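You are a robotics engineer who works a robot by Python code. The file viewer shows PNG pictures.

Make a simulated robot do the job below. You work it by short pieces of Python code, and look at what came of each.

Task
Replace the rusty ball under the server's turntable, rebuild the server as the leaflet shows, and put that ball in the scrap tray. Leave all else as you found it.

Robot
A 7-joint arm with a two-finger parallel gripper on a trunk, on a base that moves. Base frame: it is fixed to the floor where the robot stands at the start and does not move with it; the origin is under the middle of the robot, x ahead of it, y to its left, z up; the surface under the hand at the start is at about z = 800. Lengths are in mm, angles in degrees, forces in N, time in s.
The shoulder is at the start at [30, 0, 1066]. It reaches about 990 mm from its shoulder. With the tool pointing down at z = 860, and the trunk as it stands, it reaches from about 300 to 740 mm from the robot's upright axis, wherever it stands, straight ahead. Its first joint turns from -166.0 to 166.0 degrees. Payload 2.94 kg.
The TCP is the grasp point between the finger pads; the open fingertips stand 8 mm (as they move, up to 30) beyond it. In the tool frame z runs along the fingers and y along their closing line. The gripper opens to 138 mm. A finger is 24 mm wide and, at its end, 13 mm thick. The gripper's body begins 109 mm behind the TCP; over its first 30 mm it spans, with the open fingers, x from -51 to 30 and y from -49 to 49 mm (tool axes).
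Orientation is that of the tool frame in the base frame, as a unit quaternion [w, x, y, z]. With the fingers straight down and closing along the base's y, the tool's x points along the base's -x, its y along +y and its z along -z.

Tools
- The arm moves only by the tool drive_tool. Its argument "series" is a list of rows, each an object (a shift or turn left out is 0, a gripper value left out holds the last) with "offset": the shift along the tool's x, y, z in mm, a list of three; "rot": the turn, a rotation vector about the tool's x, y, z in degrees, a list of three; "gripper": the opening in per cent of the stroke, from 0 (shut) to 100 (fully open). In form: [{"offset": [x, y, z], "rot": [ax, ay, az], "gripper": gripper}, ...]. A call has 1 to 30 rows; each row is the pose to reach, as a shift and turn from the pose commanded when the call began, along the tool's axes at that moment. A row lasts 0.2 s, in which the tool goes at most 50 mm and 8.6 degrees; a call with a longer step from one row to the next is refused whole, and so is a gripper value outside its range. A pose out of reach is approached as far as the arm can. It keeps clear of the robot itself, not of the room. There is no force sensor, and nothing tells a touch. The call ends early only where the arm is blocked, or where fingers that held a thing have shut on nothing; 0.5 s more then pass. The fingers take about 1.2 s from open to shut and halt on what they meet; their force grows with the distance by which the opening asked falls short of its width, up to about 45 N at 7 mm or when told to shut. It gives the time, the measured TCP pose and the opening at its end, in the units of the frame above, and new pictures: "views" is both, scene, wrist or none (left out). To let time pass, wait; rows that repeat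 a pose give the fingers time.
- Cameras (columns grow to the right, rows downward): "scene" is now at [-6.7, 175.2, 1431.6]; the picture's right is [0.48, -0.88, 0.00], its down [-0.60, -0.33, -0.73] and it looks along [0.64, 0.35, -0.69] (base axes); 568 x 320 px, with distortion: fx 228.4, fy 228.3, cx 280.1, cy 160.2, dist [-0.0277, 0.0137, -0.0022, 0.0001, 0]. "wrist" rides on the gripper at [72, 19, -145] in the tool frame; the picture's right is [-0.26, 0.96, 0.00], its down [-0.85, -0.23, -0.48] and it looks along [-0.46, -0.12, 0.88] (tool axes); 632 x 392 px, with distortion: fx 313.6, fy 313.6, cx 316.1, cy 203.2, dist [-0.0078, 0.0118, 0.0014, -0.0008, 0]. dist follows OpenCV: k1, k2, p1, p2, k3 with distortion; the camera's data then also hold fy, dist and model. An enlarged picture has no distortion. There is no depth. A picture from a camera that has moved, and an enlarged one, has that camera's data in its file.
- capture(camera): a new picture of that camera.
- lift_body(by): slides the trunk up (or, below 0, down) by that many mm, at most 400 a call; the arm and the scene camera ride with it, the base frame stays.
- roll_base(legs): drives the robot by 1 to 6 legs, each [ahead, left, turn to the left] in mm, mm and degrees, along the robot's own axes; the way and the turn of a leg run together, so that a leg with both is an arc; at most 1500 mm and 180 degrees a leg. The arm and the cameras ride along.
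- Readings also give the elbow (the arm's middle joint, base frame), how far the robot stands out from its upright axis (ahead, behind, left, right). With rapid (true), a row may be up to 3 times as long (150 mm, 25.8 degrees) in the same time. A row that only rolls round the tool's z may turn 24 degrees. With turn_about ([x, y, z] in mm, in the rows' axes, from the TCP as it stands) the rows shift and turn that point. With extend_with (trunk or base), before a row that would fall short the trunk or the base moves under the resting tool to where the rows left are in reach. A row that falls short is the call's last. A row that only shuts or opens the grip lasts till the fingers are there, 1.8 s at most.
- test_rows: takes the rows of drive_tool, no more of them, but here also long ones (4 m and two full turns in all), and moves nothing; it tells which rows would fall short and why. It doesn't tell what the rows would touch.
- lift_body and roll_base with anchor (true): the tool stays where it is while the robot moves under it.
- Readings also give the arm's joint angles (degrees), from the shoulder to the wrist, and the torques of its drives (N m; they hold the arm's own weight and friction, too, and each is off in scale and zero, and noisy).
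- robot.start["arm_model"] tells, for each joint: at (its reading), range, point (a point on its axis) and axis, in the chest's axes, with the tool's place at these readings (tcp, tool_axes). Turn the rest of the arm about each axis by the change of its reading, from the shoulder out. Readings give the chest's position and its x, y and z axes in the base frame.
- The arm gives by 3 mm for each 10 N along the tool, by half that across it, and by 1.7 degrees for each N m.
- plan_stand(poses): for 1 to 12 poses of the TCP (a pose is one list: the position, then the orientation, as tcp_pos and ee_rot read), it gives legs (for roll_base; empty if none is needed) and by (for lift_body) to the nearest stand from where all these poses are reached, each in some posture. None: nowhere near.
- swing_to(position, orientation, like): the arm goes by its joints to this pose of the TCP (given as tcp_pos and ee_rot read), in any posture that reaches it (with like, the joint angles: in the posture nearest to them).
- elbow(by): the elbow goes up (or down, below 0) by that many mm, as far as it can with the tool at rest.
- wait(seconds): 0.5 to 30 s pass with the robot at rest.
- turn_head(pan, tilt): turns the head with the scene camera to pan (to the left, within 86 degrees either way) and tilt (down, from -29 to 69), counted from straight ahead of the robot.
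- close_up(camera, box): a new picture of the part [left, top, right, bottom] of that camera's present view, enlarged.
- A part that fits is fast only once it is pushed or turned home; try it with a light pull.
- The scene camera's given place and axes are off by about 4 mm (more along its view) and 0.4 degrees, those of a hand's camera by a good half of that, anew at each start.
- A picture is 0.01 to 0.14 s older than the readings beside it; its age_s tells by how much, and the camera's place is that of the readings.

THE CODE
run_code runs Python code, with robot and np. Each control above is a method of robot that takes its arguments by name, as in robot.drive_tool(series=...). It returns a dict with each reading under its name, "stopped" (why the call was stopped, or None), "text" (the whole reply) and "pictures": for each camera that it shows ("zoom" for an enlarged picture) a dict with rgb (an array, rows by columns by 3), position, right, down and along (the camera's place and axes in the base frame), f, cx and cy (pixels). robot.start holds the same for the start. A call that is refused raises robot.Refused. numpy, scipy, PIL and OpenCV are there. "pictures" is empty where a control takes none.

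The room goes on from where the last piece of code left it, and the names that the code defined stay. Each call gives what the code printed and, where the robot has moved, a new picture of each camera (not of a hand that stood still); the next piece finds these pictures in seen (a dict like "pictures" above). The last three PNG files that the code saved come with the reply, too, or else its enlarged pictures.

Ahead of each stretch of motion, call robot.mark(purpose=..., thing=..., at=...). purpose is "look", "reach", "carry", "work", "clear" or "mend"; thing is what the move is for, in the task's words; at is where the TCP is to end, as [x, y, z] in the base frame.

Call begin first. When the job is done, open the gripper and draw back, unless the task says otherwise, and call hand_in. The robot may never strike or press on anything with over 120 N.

Request:
begin()

```text
The code runs in /workdir/runs/start0.
t: 0.0
tcp_pos: [432.9, -17.8, 994.1]
ee_rot: [0.0, 0.001, 1.0, 0.0]
grip_width: 138.0
joint angles: [1.2, 8.1, -1.6, 112.9, 0.3, 59.0, -2.9]
joint torques: [0.16, -11.25, -0.35, -9.9, 0.17, 0.25, -0.07]
elbow: [112.5, -2.2, 1416.4]
trunk travel left (down, up): [-286.0, 168.0]
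robot x, y, heading: [-2.8, -0.4, -0.1]
stands out: [483.0, 283.0, 288.0, 283.0]
chest position: [0.4, 0.1, 1066.1]
chest axes: [[1.0, 0.0, 0.0], [0.0, 1.0, 0.0], [0.0, 0.0, 1.0]]
head pan, tilt: [28.7, 43.3]
at 0 s; pictures: scene, wrist
```

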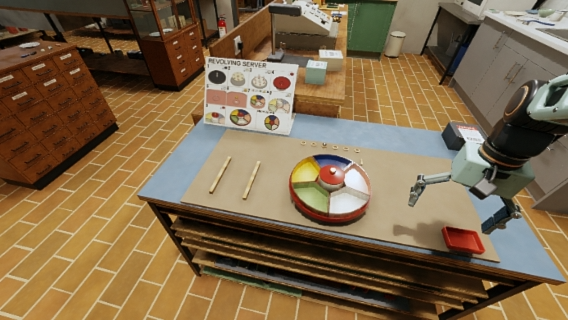

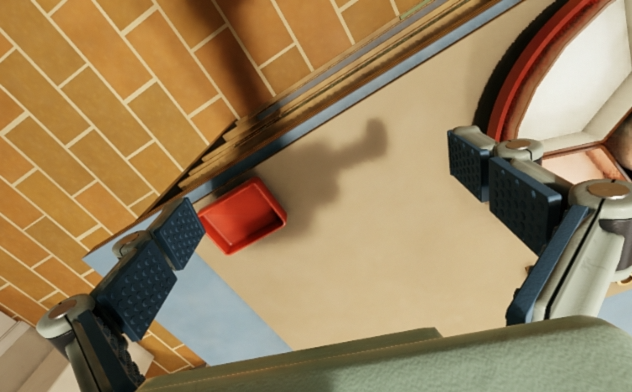

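```python
from PIL import Image
print(robot.start.keys())
print(robot.start['arm_model'])
def save(p,name,scale=1):
    im=Image.fromarray(p['rgb'])
    if scale!=1: im=im.resize((int(im.width*scale),int(im.height*scale)),Image.LANCZOS)
    im.save(name)
r=robot.close_up(camera='scene',box=[195,50,305,140]); z1=r['pictures']['zoom']; print(r['text'], z1['rgb'].shape); save(z1,'a.png')
r=robot.close_up(camera='scene',box=[275,130,385,230]); z2=r['pictures']['zoom']; save(z2,'b.png')
print({k:v for k,v in z2.items() if k!='rgb'})
```

```text
dict_keys(['stopped', 'text', 't', 'tcp_pos', 'ee_rot', 'grip_width', 'joint angles', 'joint torques', 'elbow', 'trunk travel left (down, up)', 'robot x, y, heading', 'stands out', 'chest position', 'chest axes', 'head pan, tilt', 'pictures', 'arm_model'])
{'at': [1.22, 8.13, -1.58, 112.87, 0.3, 58.98, -2.94], 'range': [[-164.0, 164.0], [-84.0, 118.0], [-147.0, 147.0], [2.0, 147.0], [-164.0, 164.0], [-115.0, 115.0], [-172.0, 172.0]], 'point': [[30.0, 0.0, -140.0], [30.0, 0.0, 0.0], [45.3, -0.3, 106.9], [114.7, -2.8, 351.5], [228.2, -8.4, 323.2], [431.9, -18.8, 200.6], [432.0, -18.8, 130.6]], 'axis': [[0.0, 0.0, -1.0], [0.0214, 0.9998, 0.0], [0.1414, -0.003, 0.99], [0.0487, 0.9988, -0.0039], [0.8561, -0.0437, -0.515], [0.0514, 0.9987, 0.0006], [0.0004, 0.0006, -1.0]], 'slides': [False, False, False, False, False, False, False], 'tcp': [432.0, -18.6, -71.4], 'tool_axes': [[-1.0, 0.0001, -0.0004], [0.0001, 1.0, 0.0006], [0.0004, 0.0006, -1.0]]}
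3.52 times; it has an f, cx and cy of its own (319, 568, 3)
{'position': array([  -6.7,  175.2, 1431.6]), 'right': array([ 0.48  , -0.8773,  0.    ]), 'down': array([-0.6013, -0.329 , -0.7282]), 'along': array([ 0.6388,  0.3495, -0.6854]), 'f': 722.3, 'cx': 124.7, 'cy': 95.7, 'age_s': 0.049}
at 0 s; pictures: a.png, b.png
```

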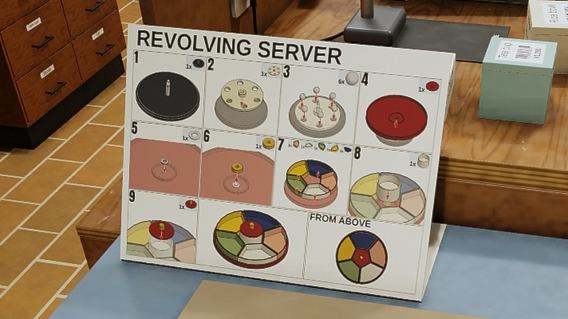

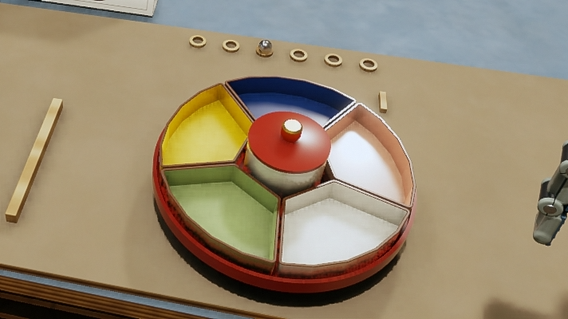

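```python
def zoom(box,name,cam='scene',scale=2):
    r=robot.close_up(camera=cam,box=box); z=r['pictures']['zoom']; save(z,name,scale); return z
z=zoom([203,66,255,95],'a.png')
z=zoom([247,68,299,97],'b.png')
z=zoom([201,86,253,115],'c.png')
```

```text
at 0 s; pictures: a.png, b.png, c.png
```

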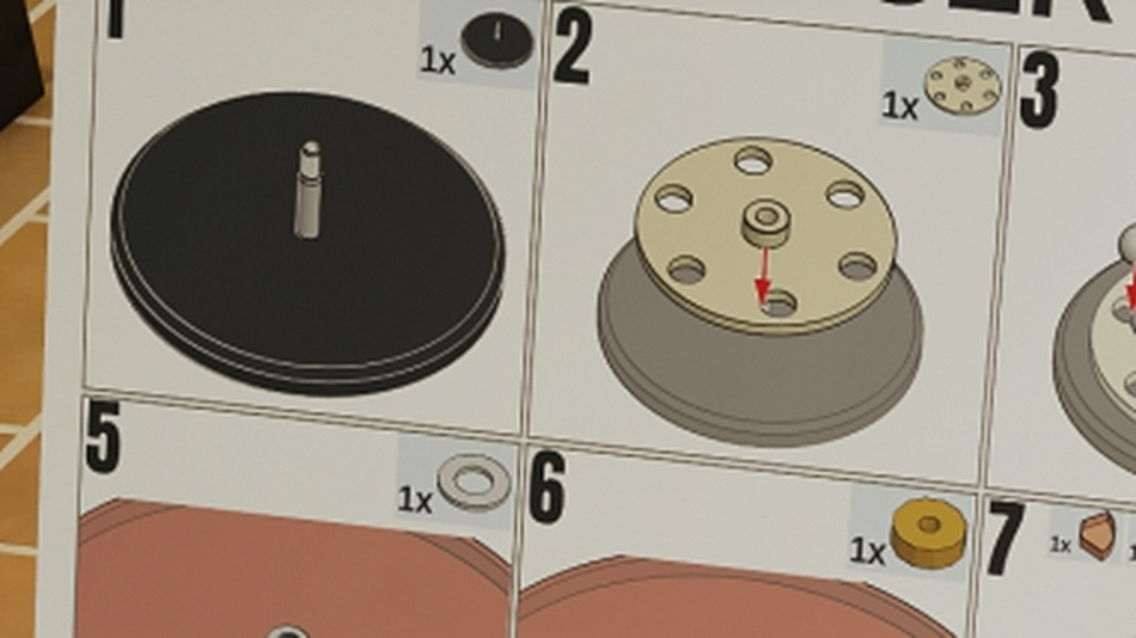

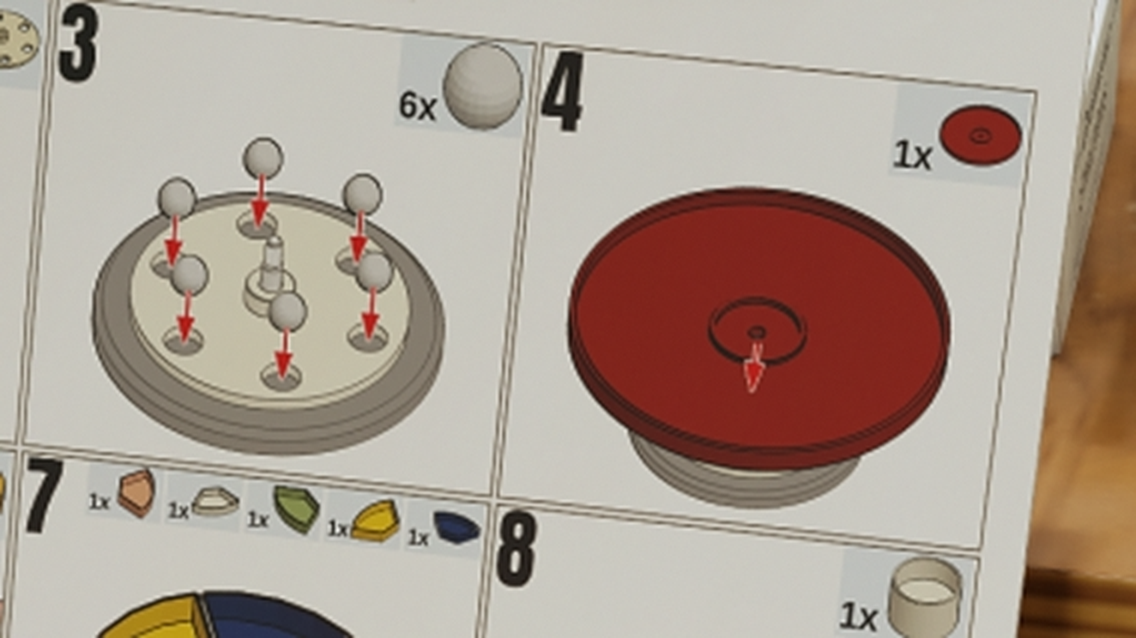

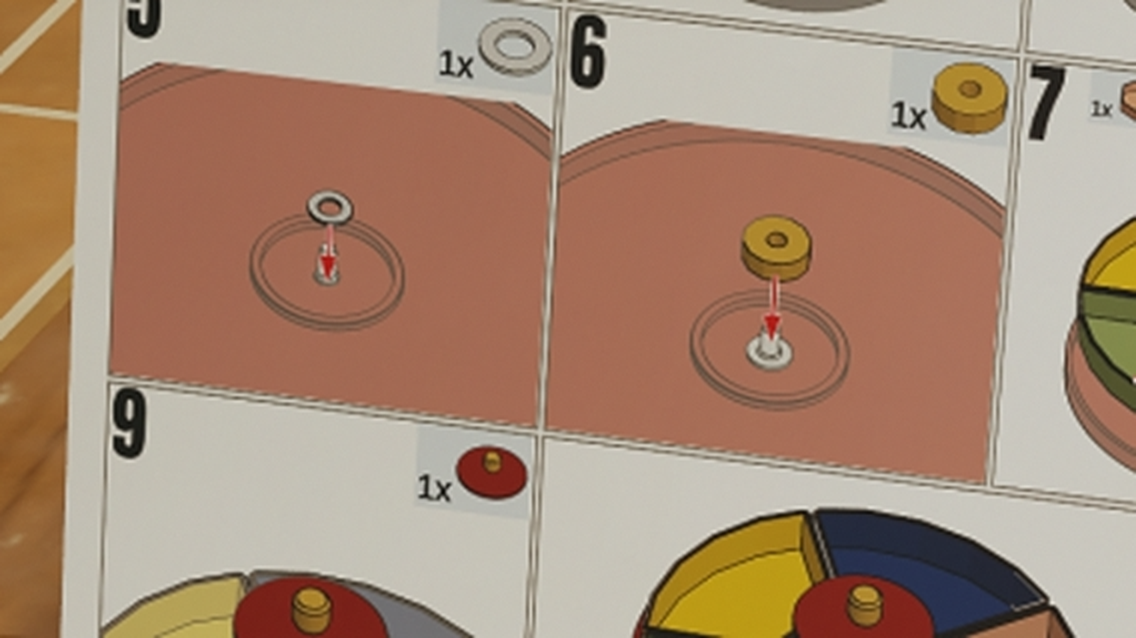

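```python
z=zoom([245,88,297,117],'a.png')
z=zoom([200,103,292,138],'b.png')
z=zoom([295,130,370,172],'c.png')
```

```text
at 0 s; pictures: a.png, b.png, c.png
```

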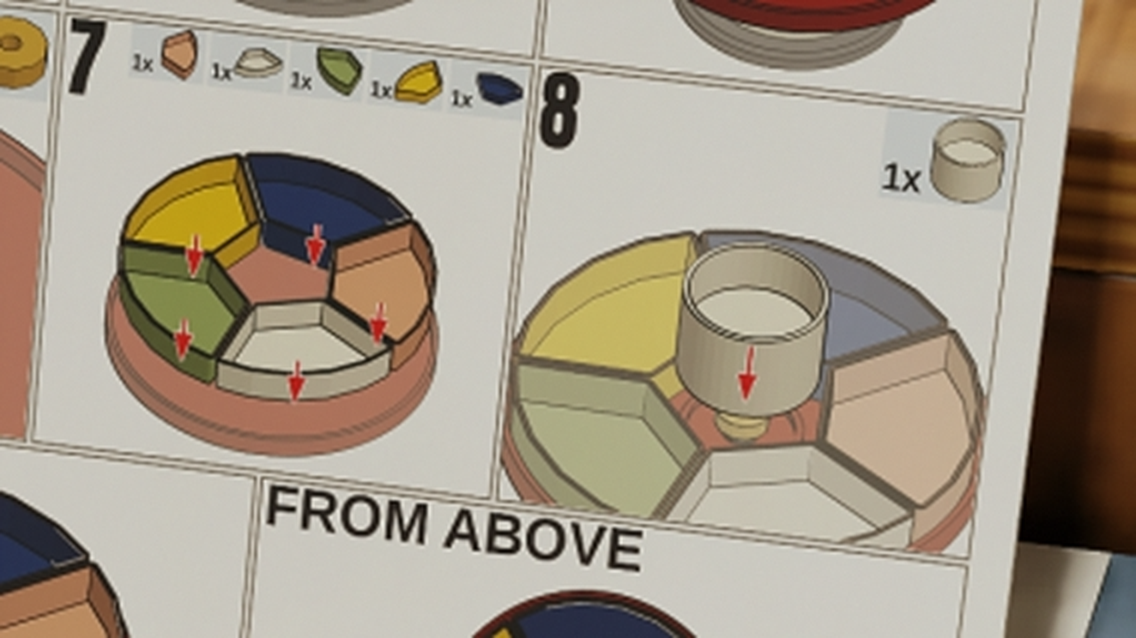

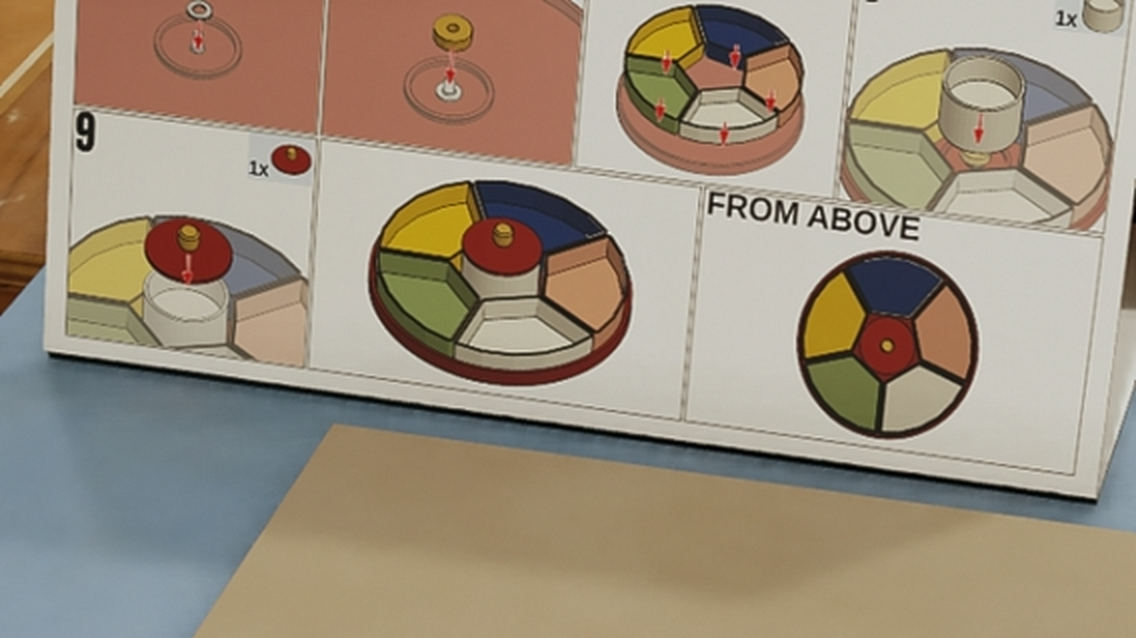

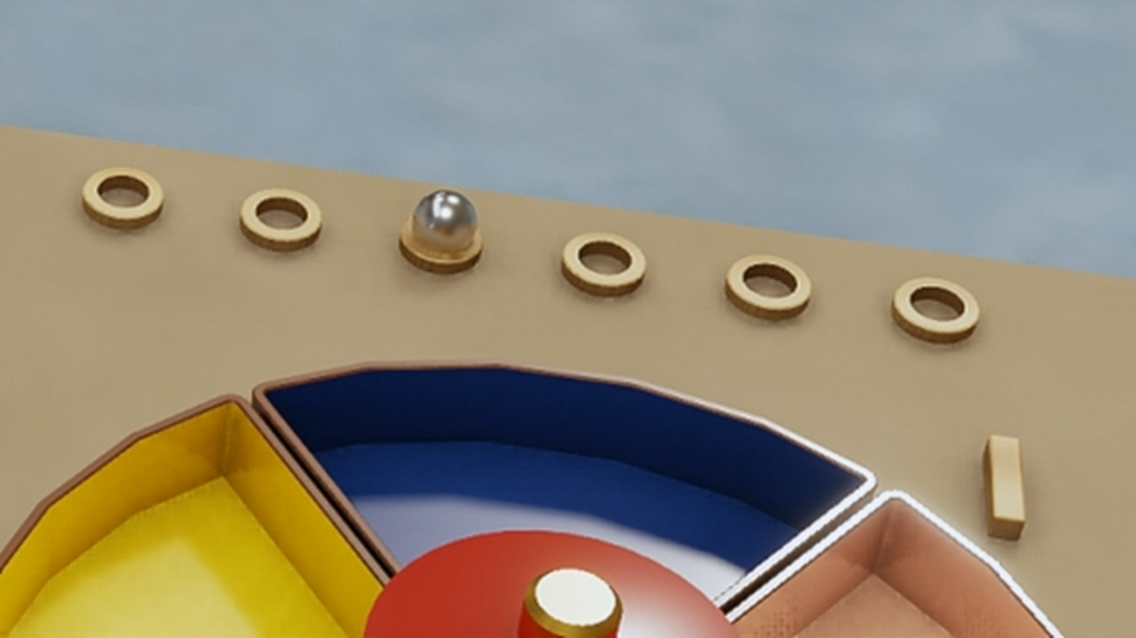

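```python
import cv2
from scipy.spatial.transform import Rotation as Rot
def ray(p,u,v):
    if 'dist' in p and p.get('dist') is not None:
        K=np.array([[p['f'],0,p['cx']],[0,p.get('fy',p['f']),p['cy']],[0,0,1]])
        x,y=cv2.undistortPoints(np.array([[[u,v]]],float),K,np.array(p['dist'],float))[0,0]
    else:
        x=(u-p['cx'])/p['f']; y=(v-p['cy'])/p['f']
    d=np.array(p['along'])+x*np.array(p['right'])+y*np.array(p['down'])
    return np.array(p['position'],float), d/np.linalg.norm(d)
def hit(p,u,v,z):
    o,d=ray(p,u,v); return o+d*(z-o[2])/d[2]
def proj(p,P):
    P=np.asarray(P,float); Q=P-np.array(p['position'])
    zz=Q@np.array(p['along']); x=Q@np.array(p['right'])/zz; y=Q@np.array(p['down'])/zz
    fy=p['f']
    if p.get('dist') is not None:
        k1,k2,p1,p2,k3=p['dist']; r2=x*x+y*y; s=1+k1*r2+k2*r2**2+k3*r2**3
        x,y=x*s+2*p1*x*y+p2*(r2+2*x*x), y*s+p1*(r2+2*y*y)+2*p2*x*y; fy=p.get('fy',fy)
    return np.stack([p['f']*x+p['cx'],fy*y+p['cy']],-1)
def ortho(ps,z,x0,x1,y0,y1,res=1.0):
    # top view: up = +x, left=+y
    xs=np.arange(x1,x0,-res); ys=np.arange(y1,y0,-res)
    X,Y=np.meshgrid(xs,ys,indexing='ij'); P=np.stack([X,Y,np.full_like(X,z)],-1)
    out=np.zeros(X.shape+(3,),np.uint8)
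    for p in ps:
        uv=proj(p,P).astype(np.float32); h,w=p['rgb'].shape[:2]
        m=(uv[...,0]>1)&(uv[...,0]<w-2)&(uv[...,1]>1)&(uv[...,1]<h-2)
        im=cv2.remap(p['rgb'],uv[...,0],uv[...,1],cv2.INTER_CUBIC); out[m]=im[m]
    return out
def grid(im,x0,x1,y0,y1,res,step=100):
    im=im.copy()
    for x in np.arange(np.ceil(x0/step)*step,x1,step):
        r=int(round((x1-x)/res)); cv2.line(im,(0,r),(im.shape[1],r),(0,255,255),1); cv2.putText(im,str(int(x)),(2,r-2),0,0.4,(255,255,255),1)
    for y in np.arange(np.ceil(y0/step)*step,y1,step):
        c=int(round((y1-y)/res)); cv2.line(im,(c,0),(c,im.shape[0]),(0,255,255),1); cv2.putText(im,str(int(y)),(c+2,12),0,0.4,(255,255,255),1)
    return im
S0=robot.start['pictures']['scene']; print({k:v for k,v in S0.items() if k!='rgb'})
W0=robot.start['pictures']['wrist']; print({k:v for k,v in W0.items() if k!='rgb'})
zs=[S0]
for bx in [[130,110,290,200],[270,110,430,200],[408,110,568,200],[130,170,290,260],[270,180,430,270],[408,195,568,285]]:
    zs.append(robot.close_up(camera='scene',box=bx)['pictures']['zoom'])
ZS0=zs
im=ortho(zs,800,100,1200,-450,1200,1.25)
Image.fromarray(grid(im,100,1200,-450,1200,1.25)).save('a.png')
save(zs[3],'b.png',2); save(zs[6],'c.png',2)
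```

```text
{'position': array([  -6.7,  175.2, 1431.6]), 'right': array([ 0.48  , -0.8773,  0.    ]), 'down': array([-0.6013, -0.329 , -0.7282]), 'along': array([ 0.6388,  0.3495, -0.6854]), 'f': 228.4, 'cx': 280.1, 'cy': 160.2, 'fy': 228.3, 'dist': array([-0.0277,  0.0137, -0.0022,  0.0001,  0.    ]), 'model': 'radial', 'age_s': 0.049}
{'position': array([ 360.1,    1.2, 1139.8]), 'right': array([2.630e-01, 9.647e-01, 5.000e-04]), 'down': array([ 0.8488, -0.2317,  0.4753]), 'along': array([ 0.4586, -0.1246, -0.8798]), 'f': 313.6, 'cx': 316.1, 'cy': 203.2, 'fy': 313.6, 'dist': array([-0.0078,  0.0118,  0.0014, -0.0008,  0.    ]), 'model': 'radial', 'age_s': 0.049}
at 0 s; pictures: a.png, b.png, c.png
```

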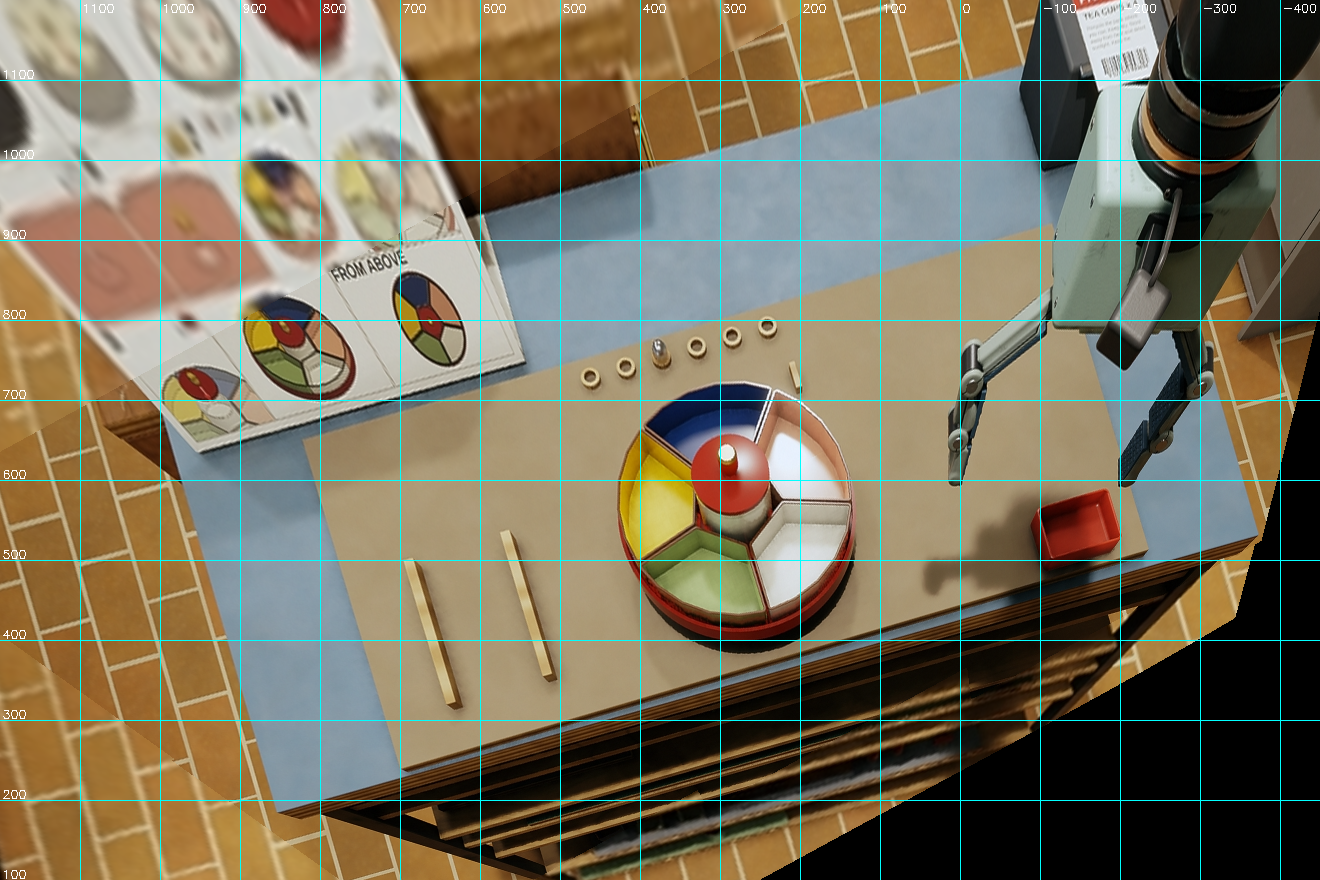

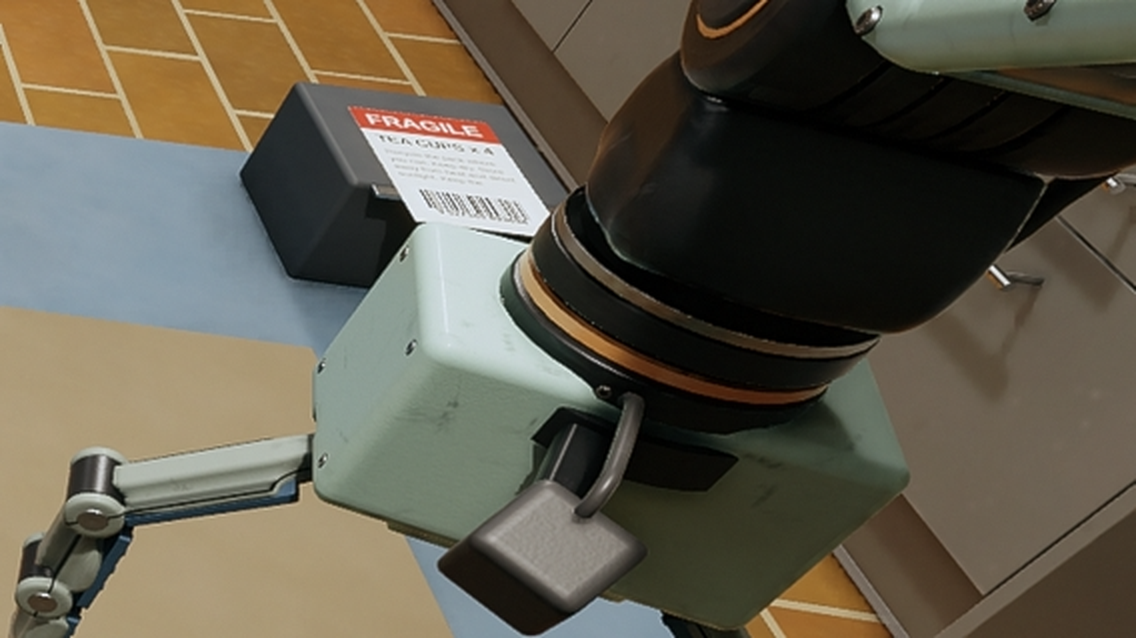

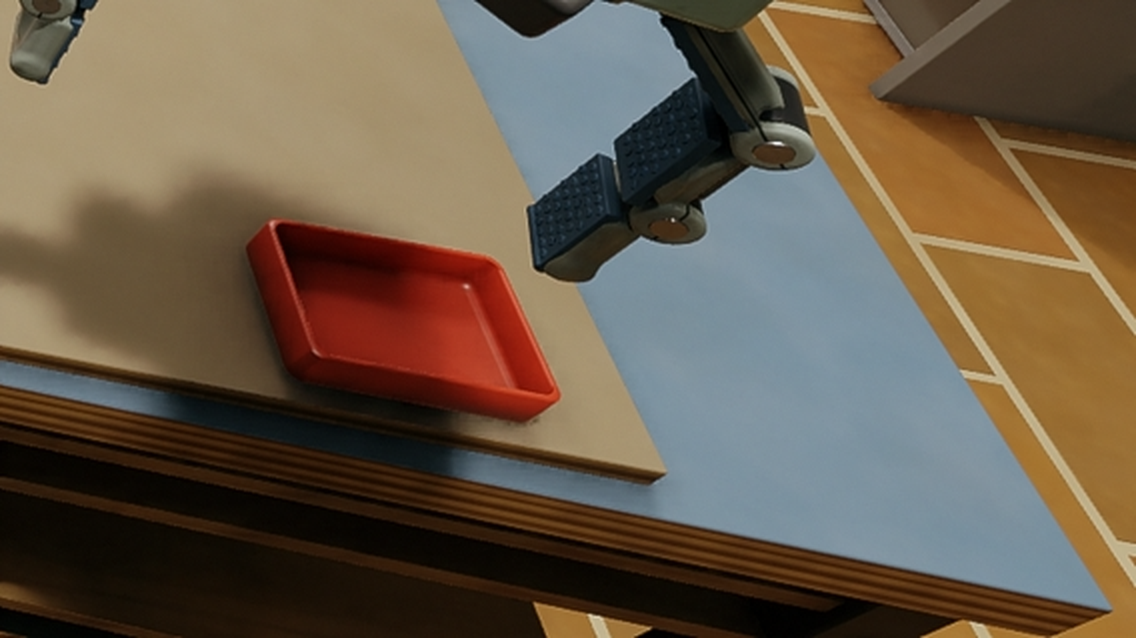

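```python
def zz(box,cam='scene'):
    return robot.close_up(camera=cam,box=[float(b) for b in box])['pictures']['zoom']
def mosaic(cam,box,k=4):
    # undistorted hi-res picture of the given box, k times
    base=robot.capture(camera=cam)['pictures'][cam]
    h,w=base['rgb'].shape[:2]; tw,th=w/k,h/k
    l,t,r,b=box
    nx=max(1,int(np.ceil((r-l-tw)/(tw*0.9)))+1); ny=max(1,int(np.ceil((b-t-th)/(th*0.9)))+1)
    out=dict(position=base['position'],right=base['right'],down=base['down'],along=base['along'],f=base['f']*k,cx=(base['cx']-l)*k,cy=(base['cy']-t)*k)
    W,H=int((r-l)*k),int((b-t)*k); acc=np.zeros((H,W,3),np.float32); wt=np.zeros((H,W),np.float32)
    U,V=np.meshgrid(np.arange(W),np.arange(H)); X=(U-out['cx'])/out['f']; Y=(V-out['cy'])/out['f']
    for x0 in (np.linspace(l,r-tw,nx) if nx>1 else [(l+r-tw)/2]):
        for y0 in (np.linspace(t,b-th,ny) if ny>1 else [(t+b-th)/2]):
            x0=min(max(x0,0),w-tw); y0=min(max(y0,0),h-th)
            z=zz([x0,y0,x0+tw,y0+th],cam)
            assert np.abs(z['along']-base['along']).max()<2e-3
            u=(X*z['f']+z['cx']).astype(np.float32); v=(Y*z['f']+z['cy']).astype(np.float32)
            hh,ww=z['rgb'].shape[:2]
            m=np.clip(np.minimum(np.minimum(u,ww-1-u),np.minimum(v,hh-1-v)),0,20)
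            acc+=cv2.remap(z['rgb'],u,v,cv2.INTER_CUBIC,borderMode=cv2.BORDER_REPLICATE)*m[...,None]; wt+=m
    out['rgb']=(acc/np.maximum(wt,1e-6)[...,None]).clip(0,255).astype(np.uint8)
    return out
M0=mosaic('scene',[275,130,385,235],6); save(M0,'a.png',1.5)
M0w=mosaic('wrist',[0,0,632,392],2.5); save(M0w,'b.png')
M0all=mosaic('scene',[170,120,510,270],4)
q0=[0,0,1,0]
print(robot.plan_stand(poses=[[752,373,840]+q0,[430,600,860]+q0,[525,-140,860]+q0,[420,250,870]+q0,[720,-30,850]+q0])['text'])
```

```text
legs: None
by: None
at 0 s; pictures: scene, wrist, a.png, b.png
```

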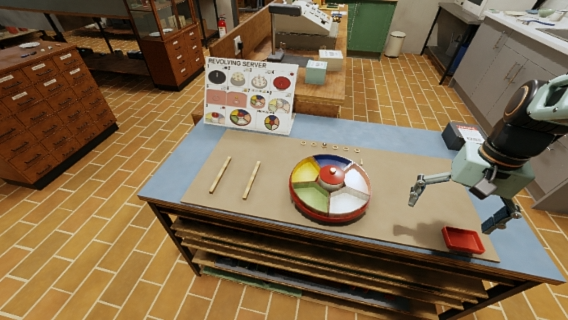

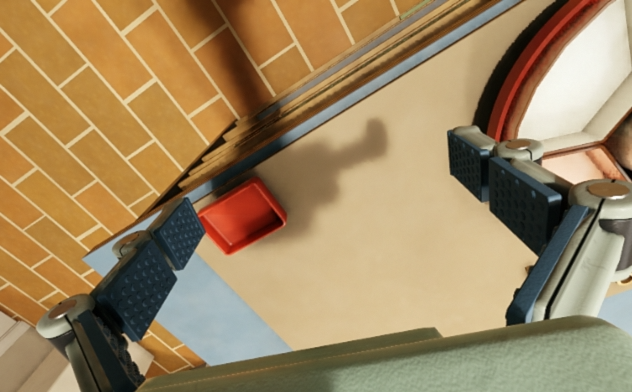

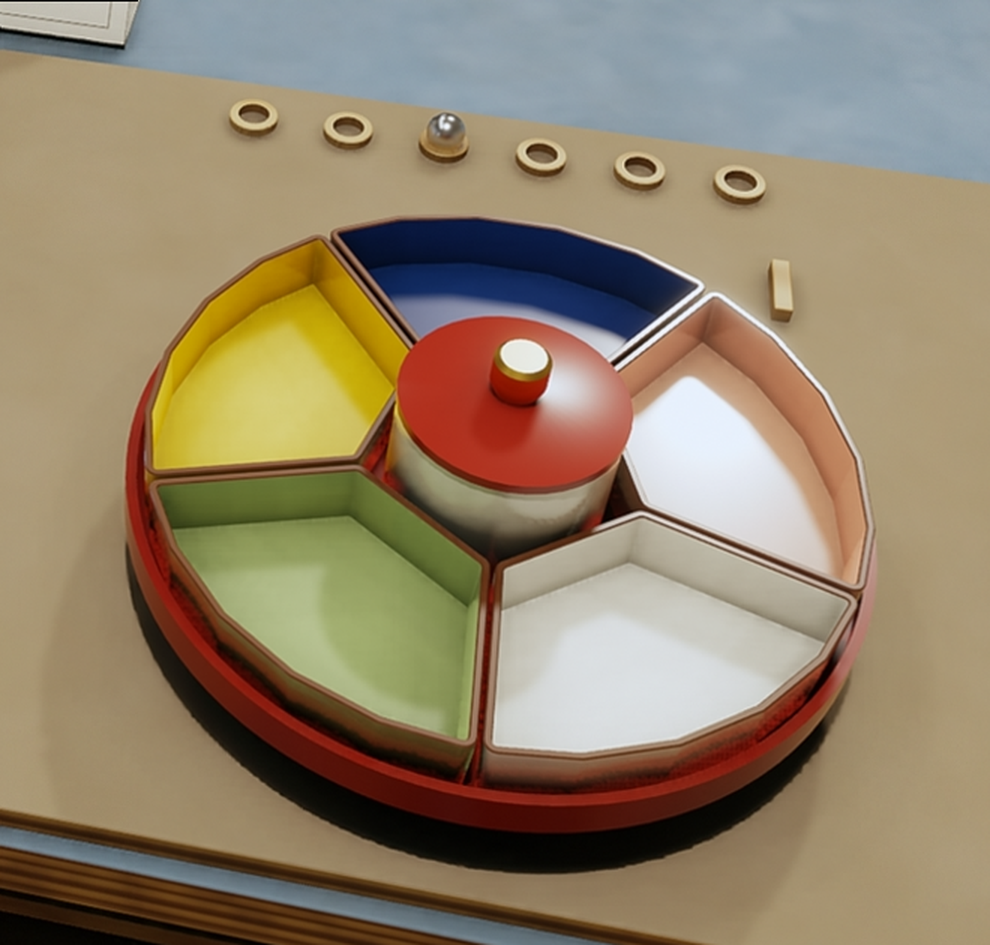

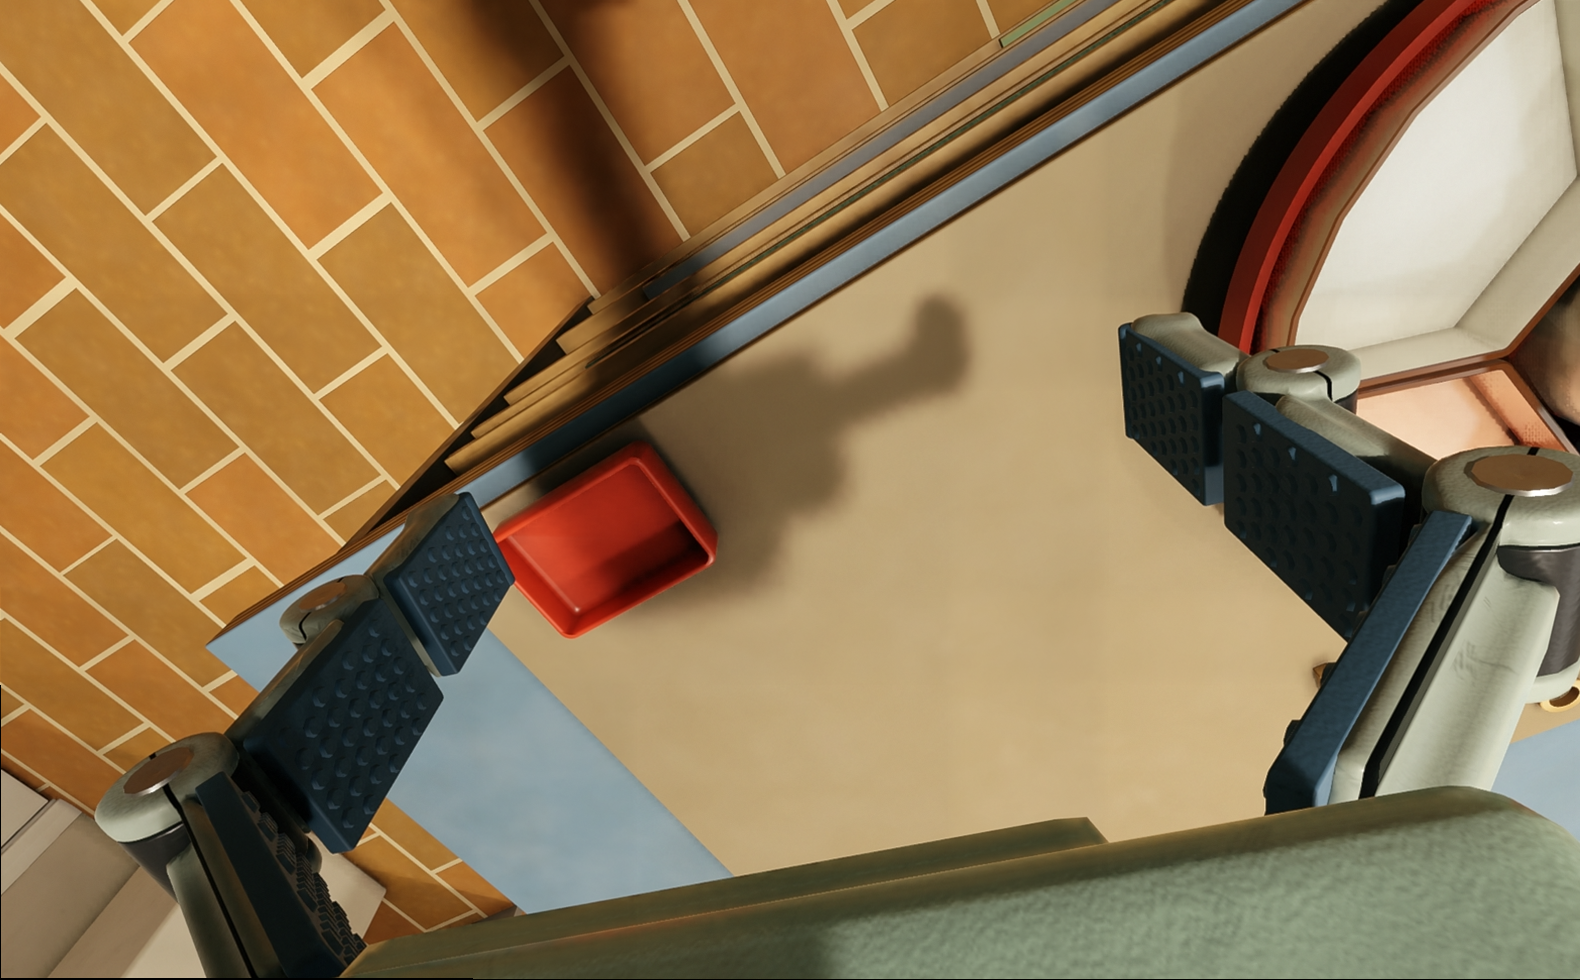

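```python
def tri(obs):
    A=np.zeros((3,3)); b=np.zeros(3); L=[]
    for p,u,v in obs:
        o,d=ray(p,u,v); M=np.eye(3)-np.outer(d,d); A+=M; b+=M@o; L.append((o,M))
    P=np.linalg.solve(A,b); return P,[round(float(np.linalg.norm(M@(P-o))),1) for o,M in L]
np.set_printoptions(precision=1,suppress=True,linewidth=150)
z6=ZS0[6]
print('table corner',tri([(z6,1111/2,609/2),(M0w,207,646)]))
print('tray corner',tri([(z6,270/2,221/2),(M0w,716,560)]))
print('white inner corner',tri([(M0,641/1.5,512/1.5),(M0w,1503,358)]))
print('white floor corner',tri([(M0,630/1.5,562/1.5),(M0w,1456,326)]))
for ps in ([[752,373,840]],[[752,373,840],[430,600,860]],[[752,373,840],[430,600,860],[525,-140,860]],[[430,600,860],[525,-140,860],[420,250,870],[720,-30,850]]):
    print(robot.plan_stand(poses=[p+q0 for p in ps])['text'])
G0=mosaic('scene',[400,130,535,240],6); save(G0,'a.png',1.5)
```

```text
table corner (array([ 536.6, -377.3,  796.5]), [1.6, 1.6])
tray corner (array([542.1, -85.8, 824. ]), [0.9, 0.9])
white inner corner (array([504.4, 216.7, 876.3]), [1.0, 1.0])
white floor corner (array([498.1, 214.8, 856.4]), [0.8, 0.8])
legs: None
by: None
legs: None
by: None
legs: None
by: None
legs: [[75.0, 150.0, 0.0]]
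by: 0.0
at 0 s; pictures: scene, wrist, a.png
```

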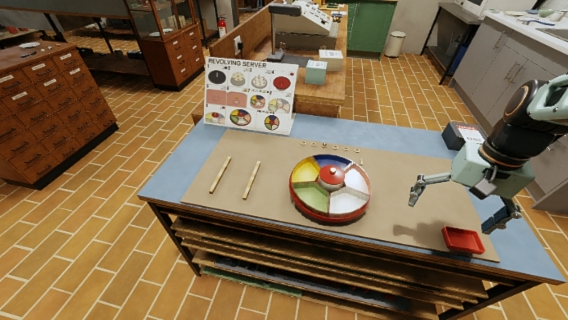

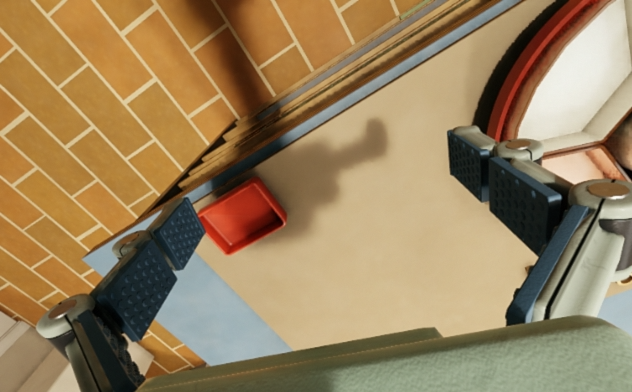

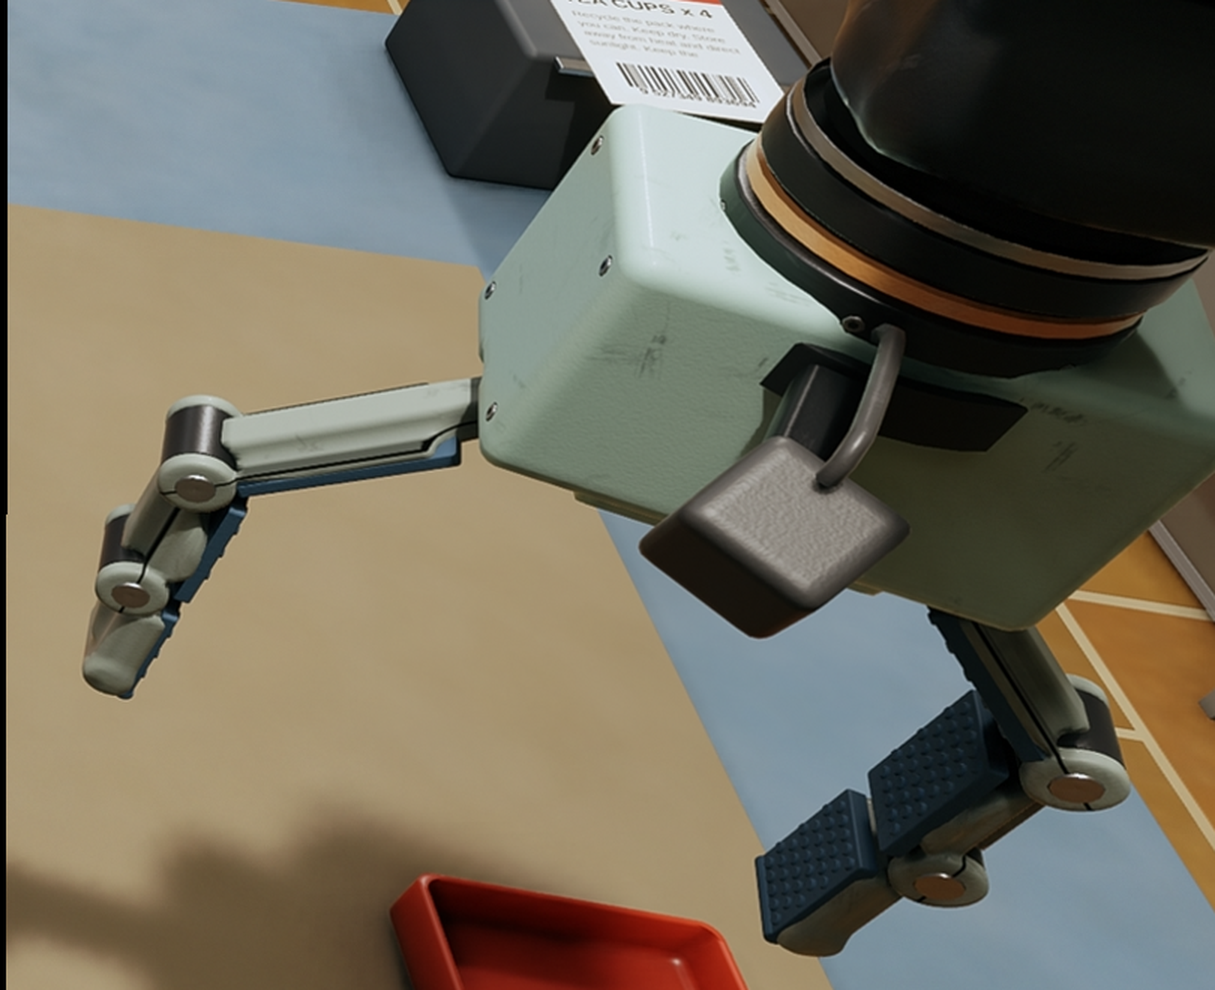

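```python
e1=hit(ZS0[6],1111/2,609/2,797); 
TH=np.radians(15.8); EU=np.array([np.cos(TH),np.sin(TH),0]); EV=np.array([-np.sin(TH),np.cos(TH),0]); EZ=np.array([0,0,1.])
def B(u,v,z): return u*EU+v*EV+z*EZ
def UV(P): P=np.asarray(P); return np.stack([P@EU,P@EV,P@EZ],-1)
for z in (915,930,945): print('knob',hit(M0,523/1.5,355/1.5,z))
print('edge',UV(e1))
tg=B(95,110,0); al=Rot.from_euler('z',-TH/2).apply(tg)/np.sinc(TH/2/np.pi)
robot.mark(purpose='reach',thing="server's lid",at=[float(x) for x in B(95+433,110-18,994)])
r=robot.roll_base(legs=[[float(al[0]),float(al[1]),15.8]]); print(r['text'])
robot.mark(purpose='look',thing='server',at=[float(x) for x in r['tcp_pos']])
r=robot.turn_head(pan=-17,tilt=50); print(r['text']); last=r
```

```text
knob [517.8 271.  915. ]
knob [502.6 268.2 930. ]
knob [487.4 265.4 945. ]
edge [ 412.3 -506.3  797. ]
t: 1.9
tcp_pos: [480.4, 233.0, 994.5]
ee_rot: [-0.001, -0.138, 0.99, -0.001]
grip_width: 138.0
joint angles: [1.2, 8.1, -1.6, 112.9, 0.3, 59.0, -2.9]
joint torques: [0.65, -11.74, -0.33, -9.32, 0.23, 0.11, -0.15]
elbow: [172.0, 161.2, 1418.6]
trunk travel left (down, up): [-286.0, 167.0]
robot x, y, heading: [57.9, 132.3, 16.1]
stands out: [483.0, 283.0, 288.0, 283.0]
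chest position: [62.0, 133.5, 1065.9]
chest axes: [[0.962, 0.273, 0.0], [-0.273, 0.962, 0.0], [0.0, 0.0, 1.0]]
head pan, tilt: [28.7, 43.3]
t: 3.4
tcp_pos: [481.7, 232.9, 995.2]
ee_rot: [-0.001, -0.138, 0.99, -0.001]
grip_width: 138.0
joint angles: [1.2, 8.1, -1.6, 112.9, 0.3, 59.0, -2.9]
joint torques: [0.19, -11.2, -0.22, -9.77, 0.14, 0.27, -0.06]
elbow: [172.0, 161.2, 1418.6]
trunk travel left (down, up): [-286.0, 167.0]
robot x, y, heading: [58.0, 132.7, 16.2]
stands out: [483.0, 283.0, 283.0, 283.0]
chest position: [62.2, 133.9, 1065.9]
chest axes: [[0.9619, 0.2733, 0.0], [-0.2733, 0.9619, 0.0], [0.0, 0.0, 1.0]]
head pan, tilt: [-17.0, 50.1]
at 3 s; pictures: scene, wrist
```

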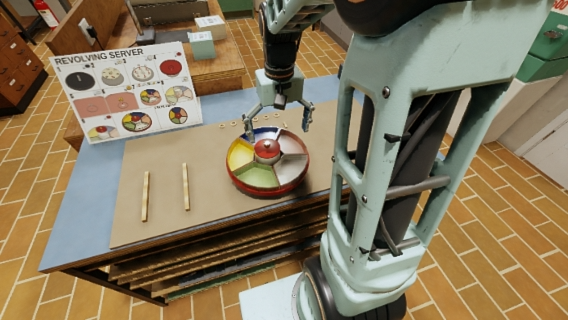

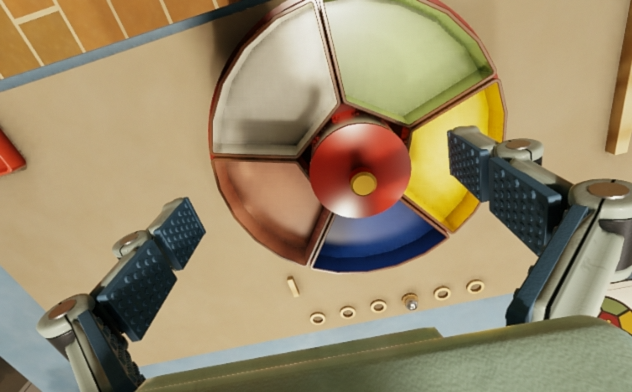

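```python
LOG=[]
def Rq(q): return Rot.from_quat([q[1],q[2],q[3],q[0]])
r=robot.capture(camera='wrist'); print(r['text']); print({k:np.array(v).tolist() for k,v in r['pictures']['wrist'].items() if k!='rgb'}); print(repr(r.get('tcp_pos')),r.keys())
M1w=mosaic('wrist',[0,0,632,392],4); 
M1=mosaic('scene',[210,105,325,210],6); save(M1,'a.png',1.5)
Image.fromarray(M1w['rgb'][0:1360,780:2100]).save('b.png')
print({k:np.array(v).tolist() for k,v in M1.items() if k!='rgb'})
```

```text
taken
{'position': [408.1, 232.9, 1140.2], 'right': [-0.0114, 0.9999, 0.0011], 'down': [0.8795, 0.0095, 0.4758], 'along': [0.4758, 0.0064, -0.8796], 'f': 313.6, 'cx': 316.1, 'cy': 203.2, 'fy': 313.6, 'dist': [-0.0078, 0.0118, 0.0014, -0.0008, 0.0], 'model': 'radial', 'age_s': 0.024}
None dict_keys(['stopped', 'text', 'taken', 'pictures'])
{'position': [24.4, 239.7, 1422.0], 'right': [-0.0203, -0.9998, 0.0], 'down': [-0.7669, 0.0156, -0.6415], 'along': [0.6414, -0.013, -0.7671], 'f': 1370.4, 'cx': 420.60000000000014, 'cy': 331.19999999999993}
at 3 s; pictures: a.png, b.png
```

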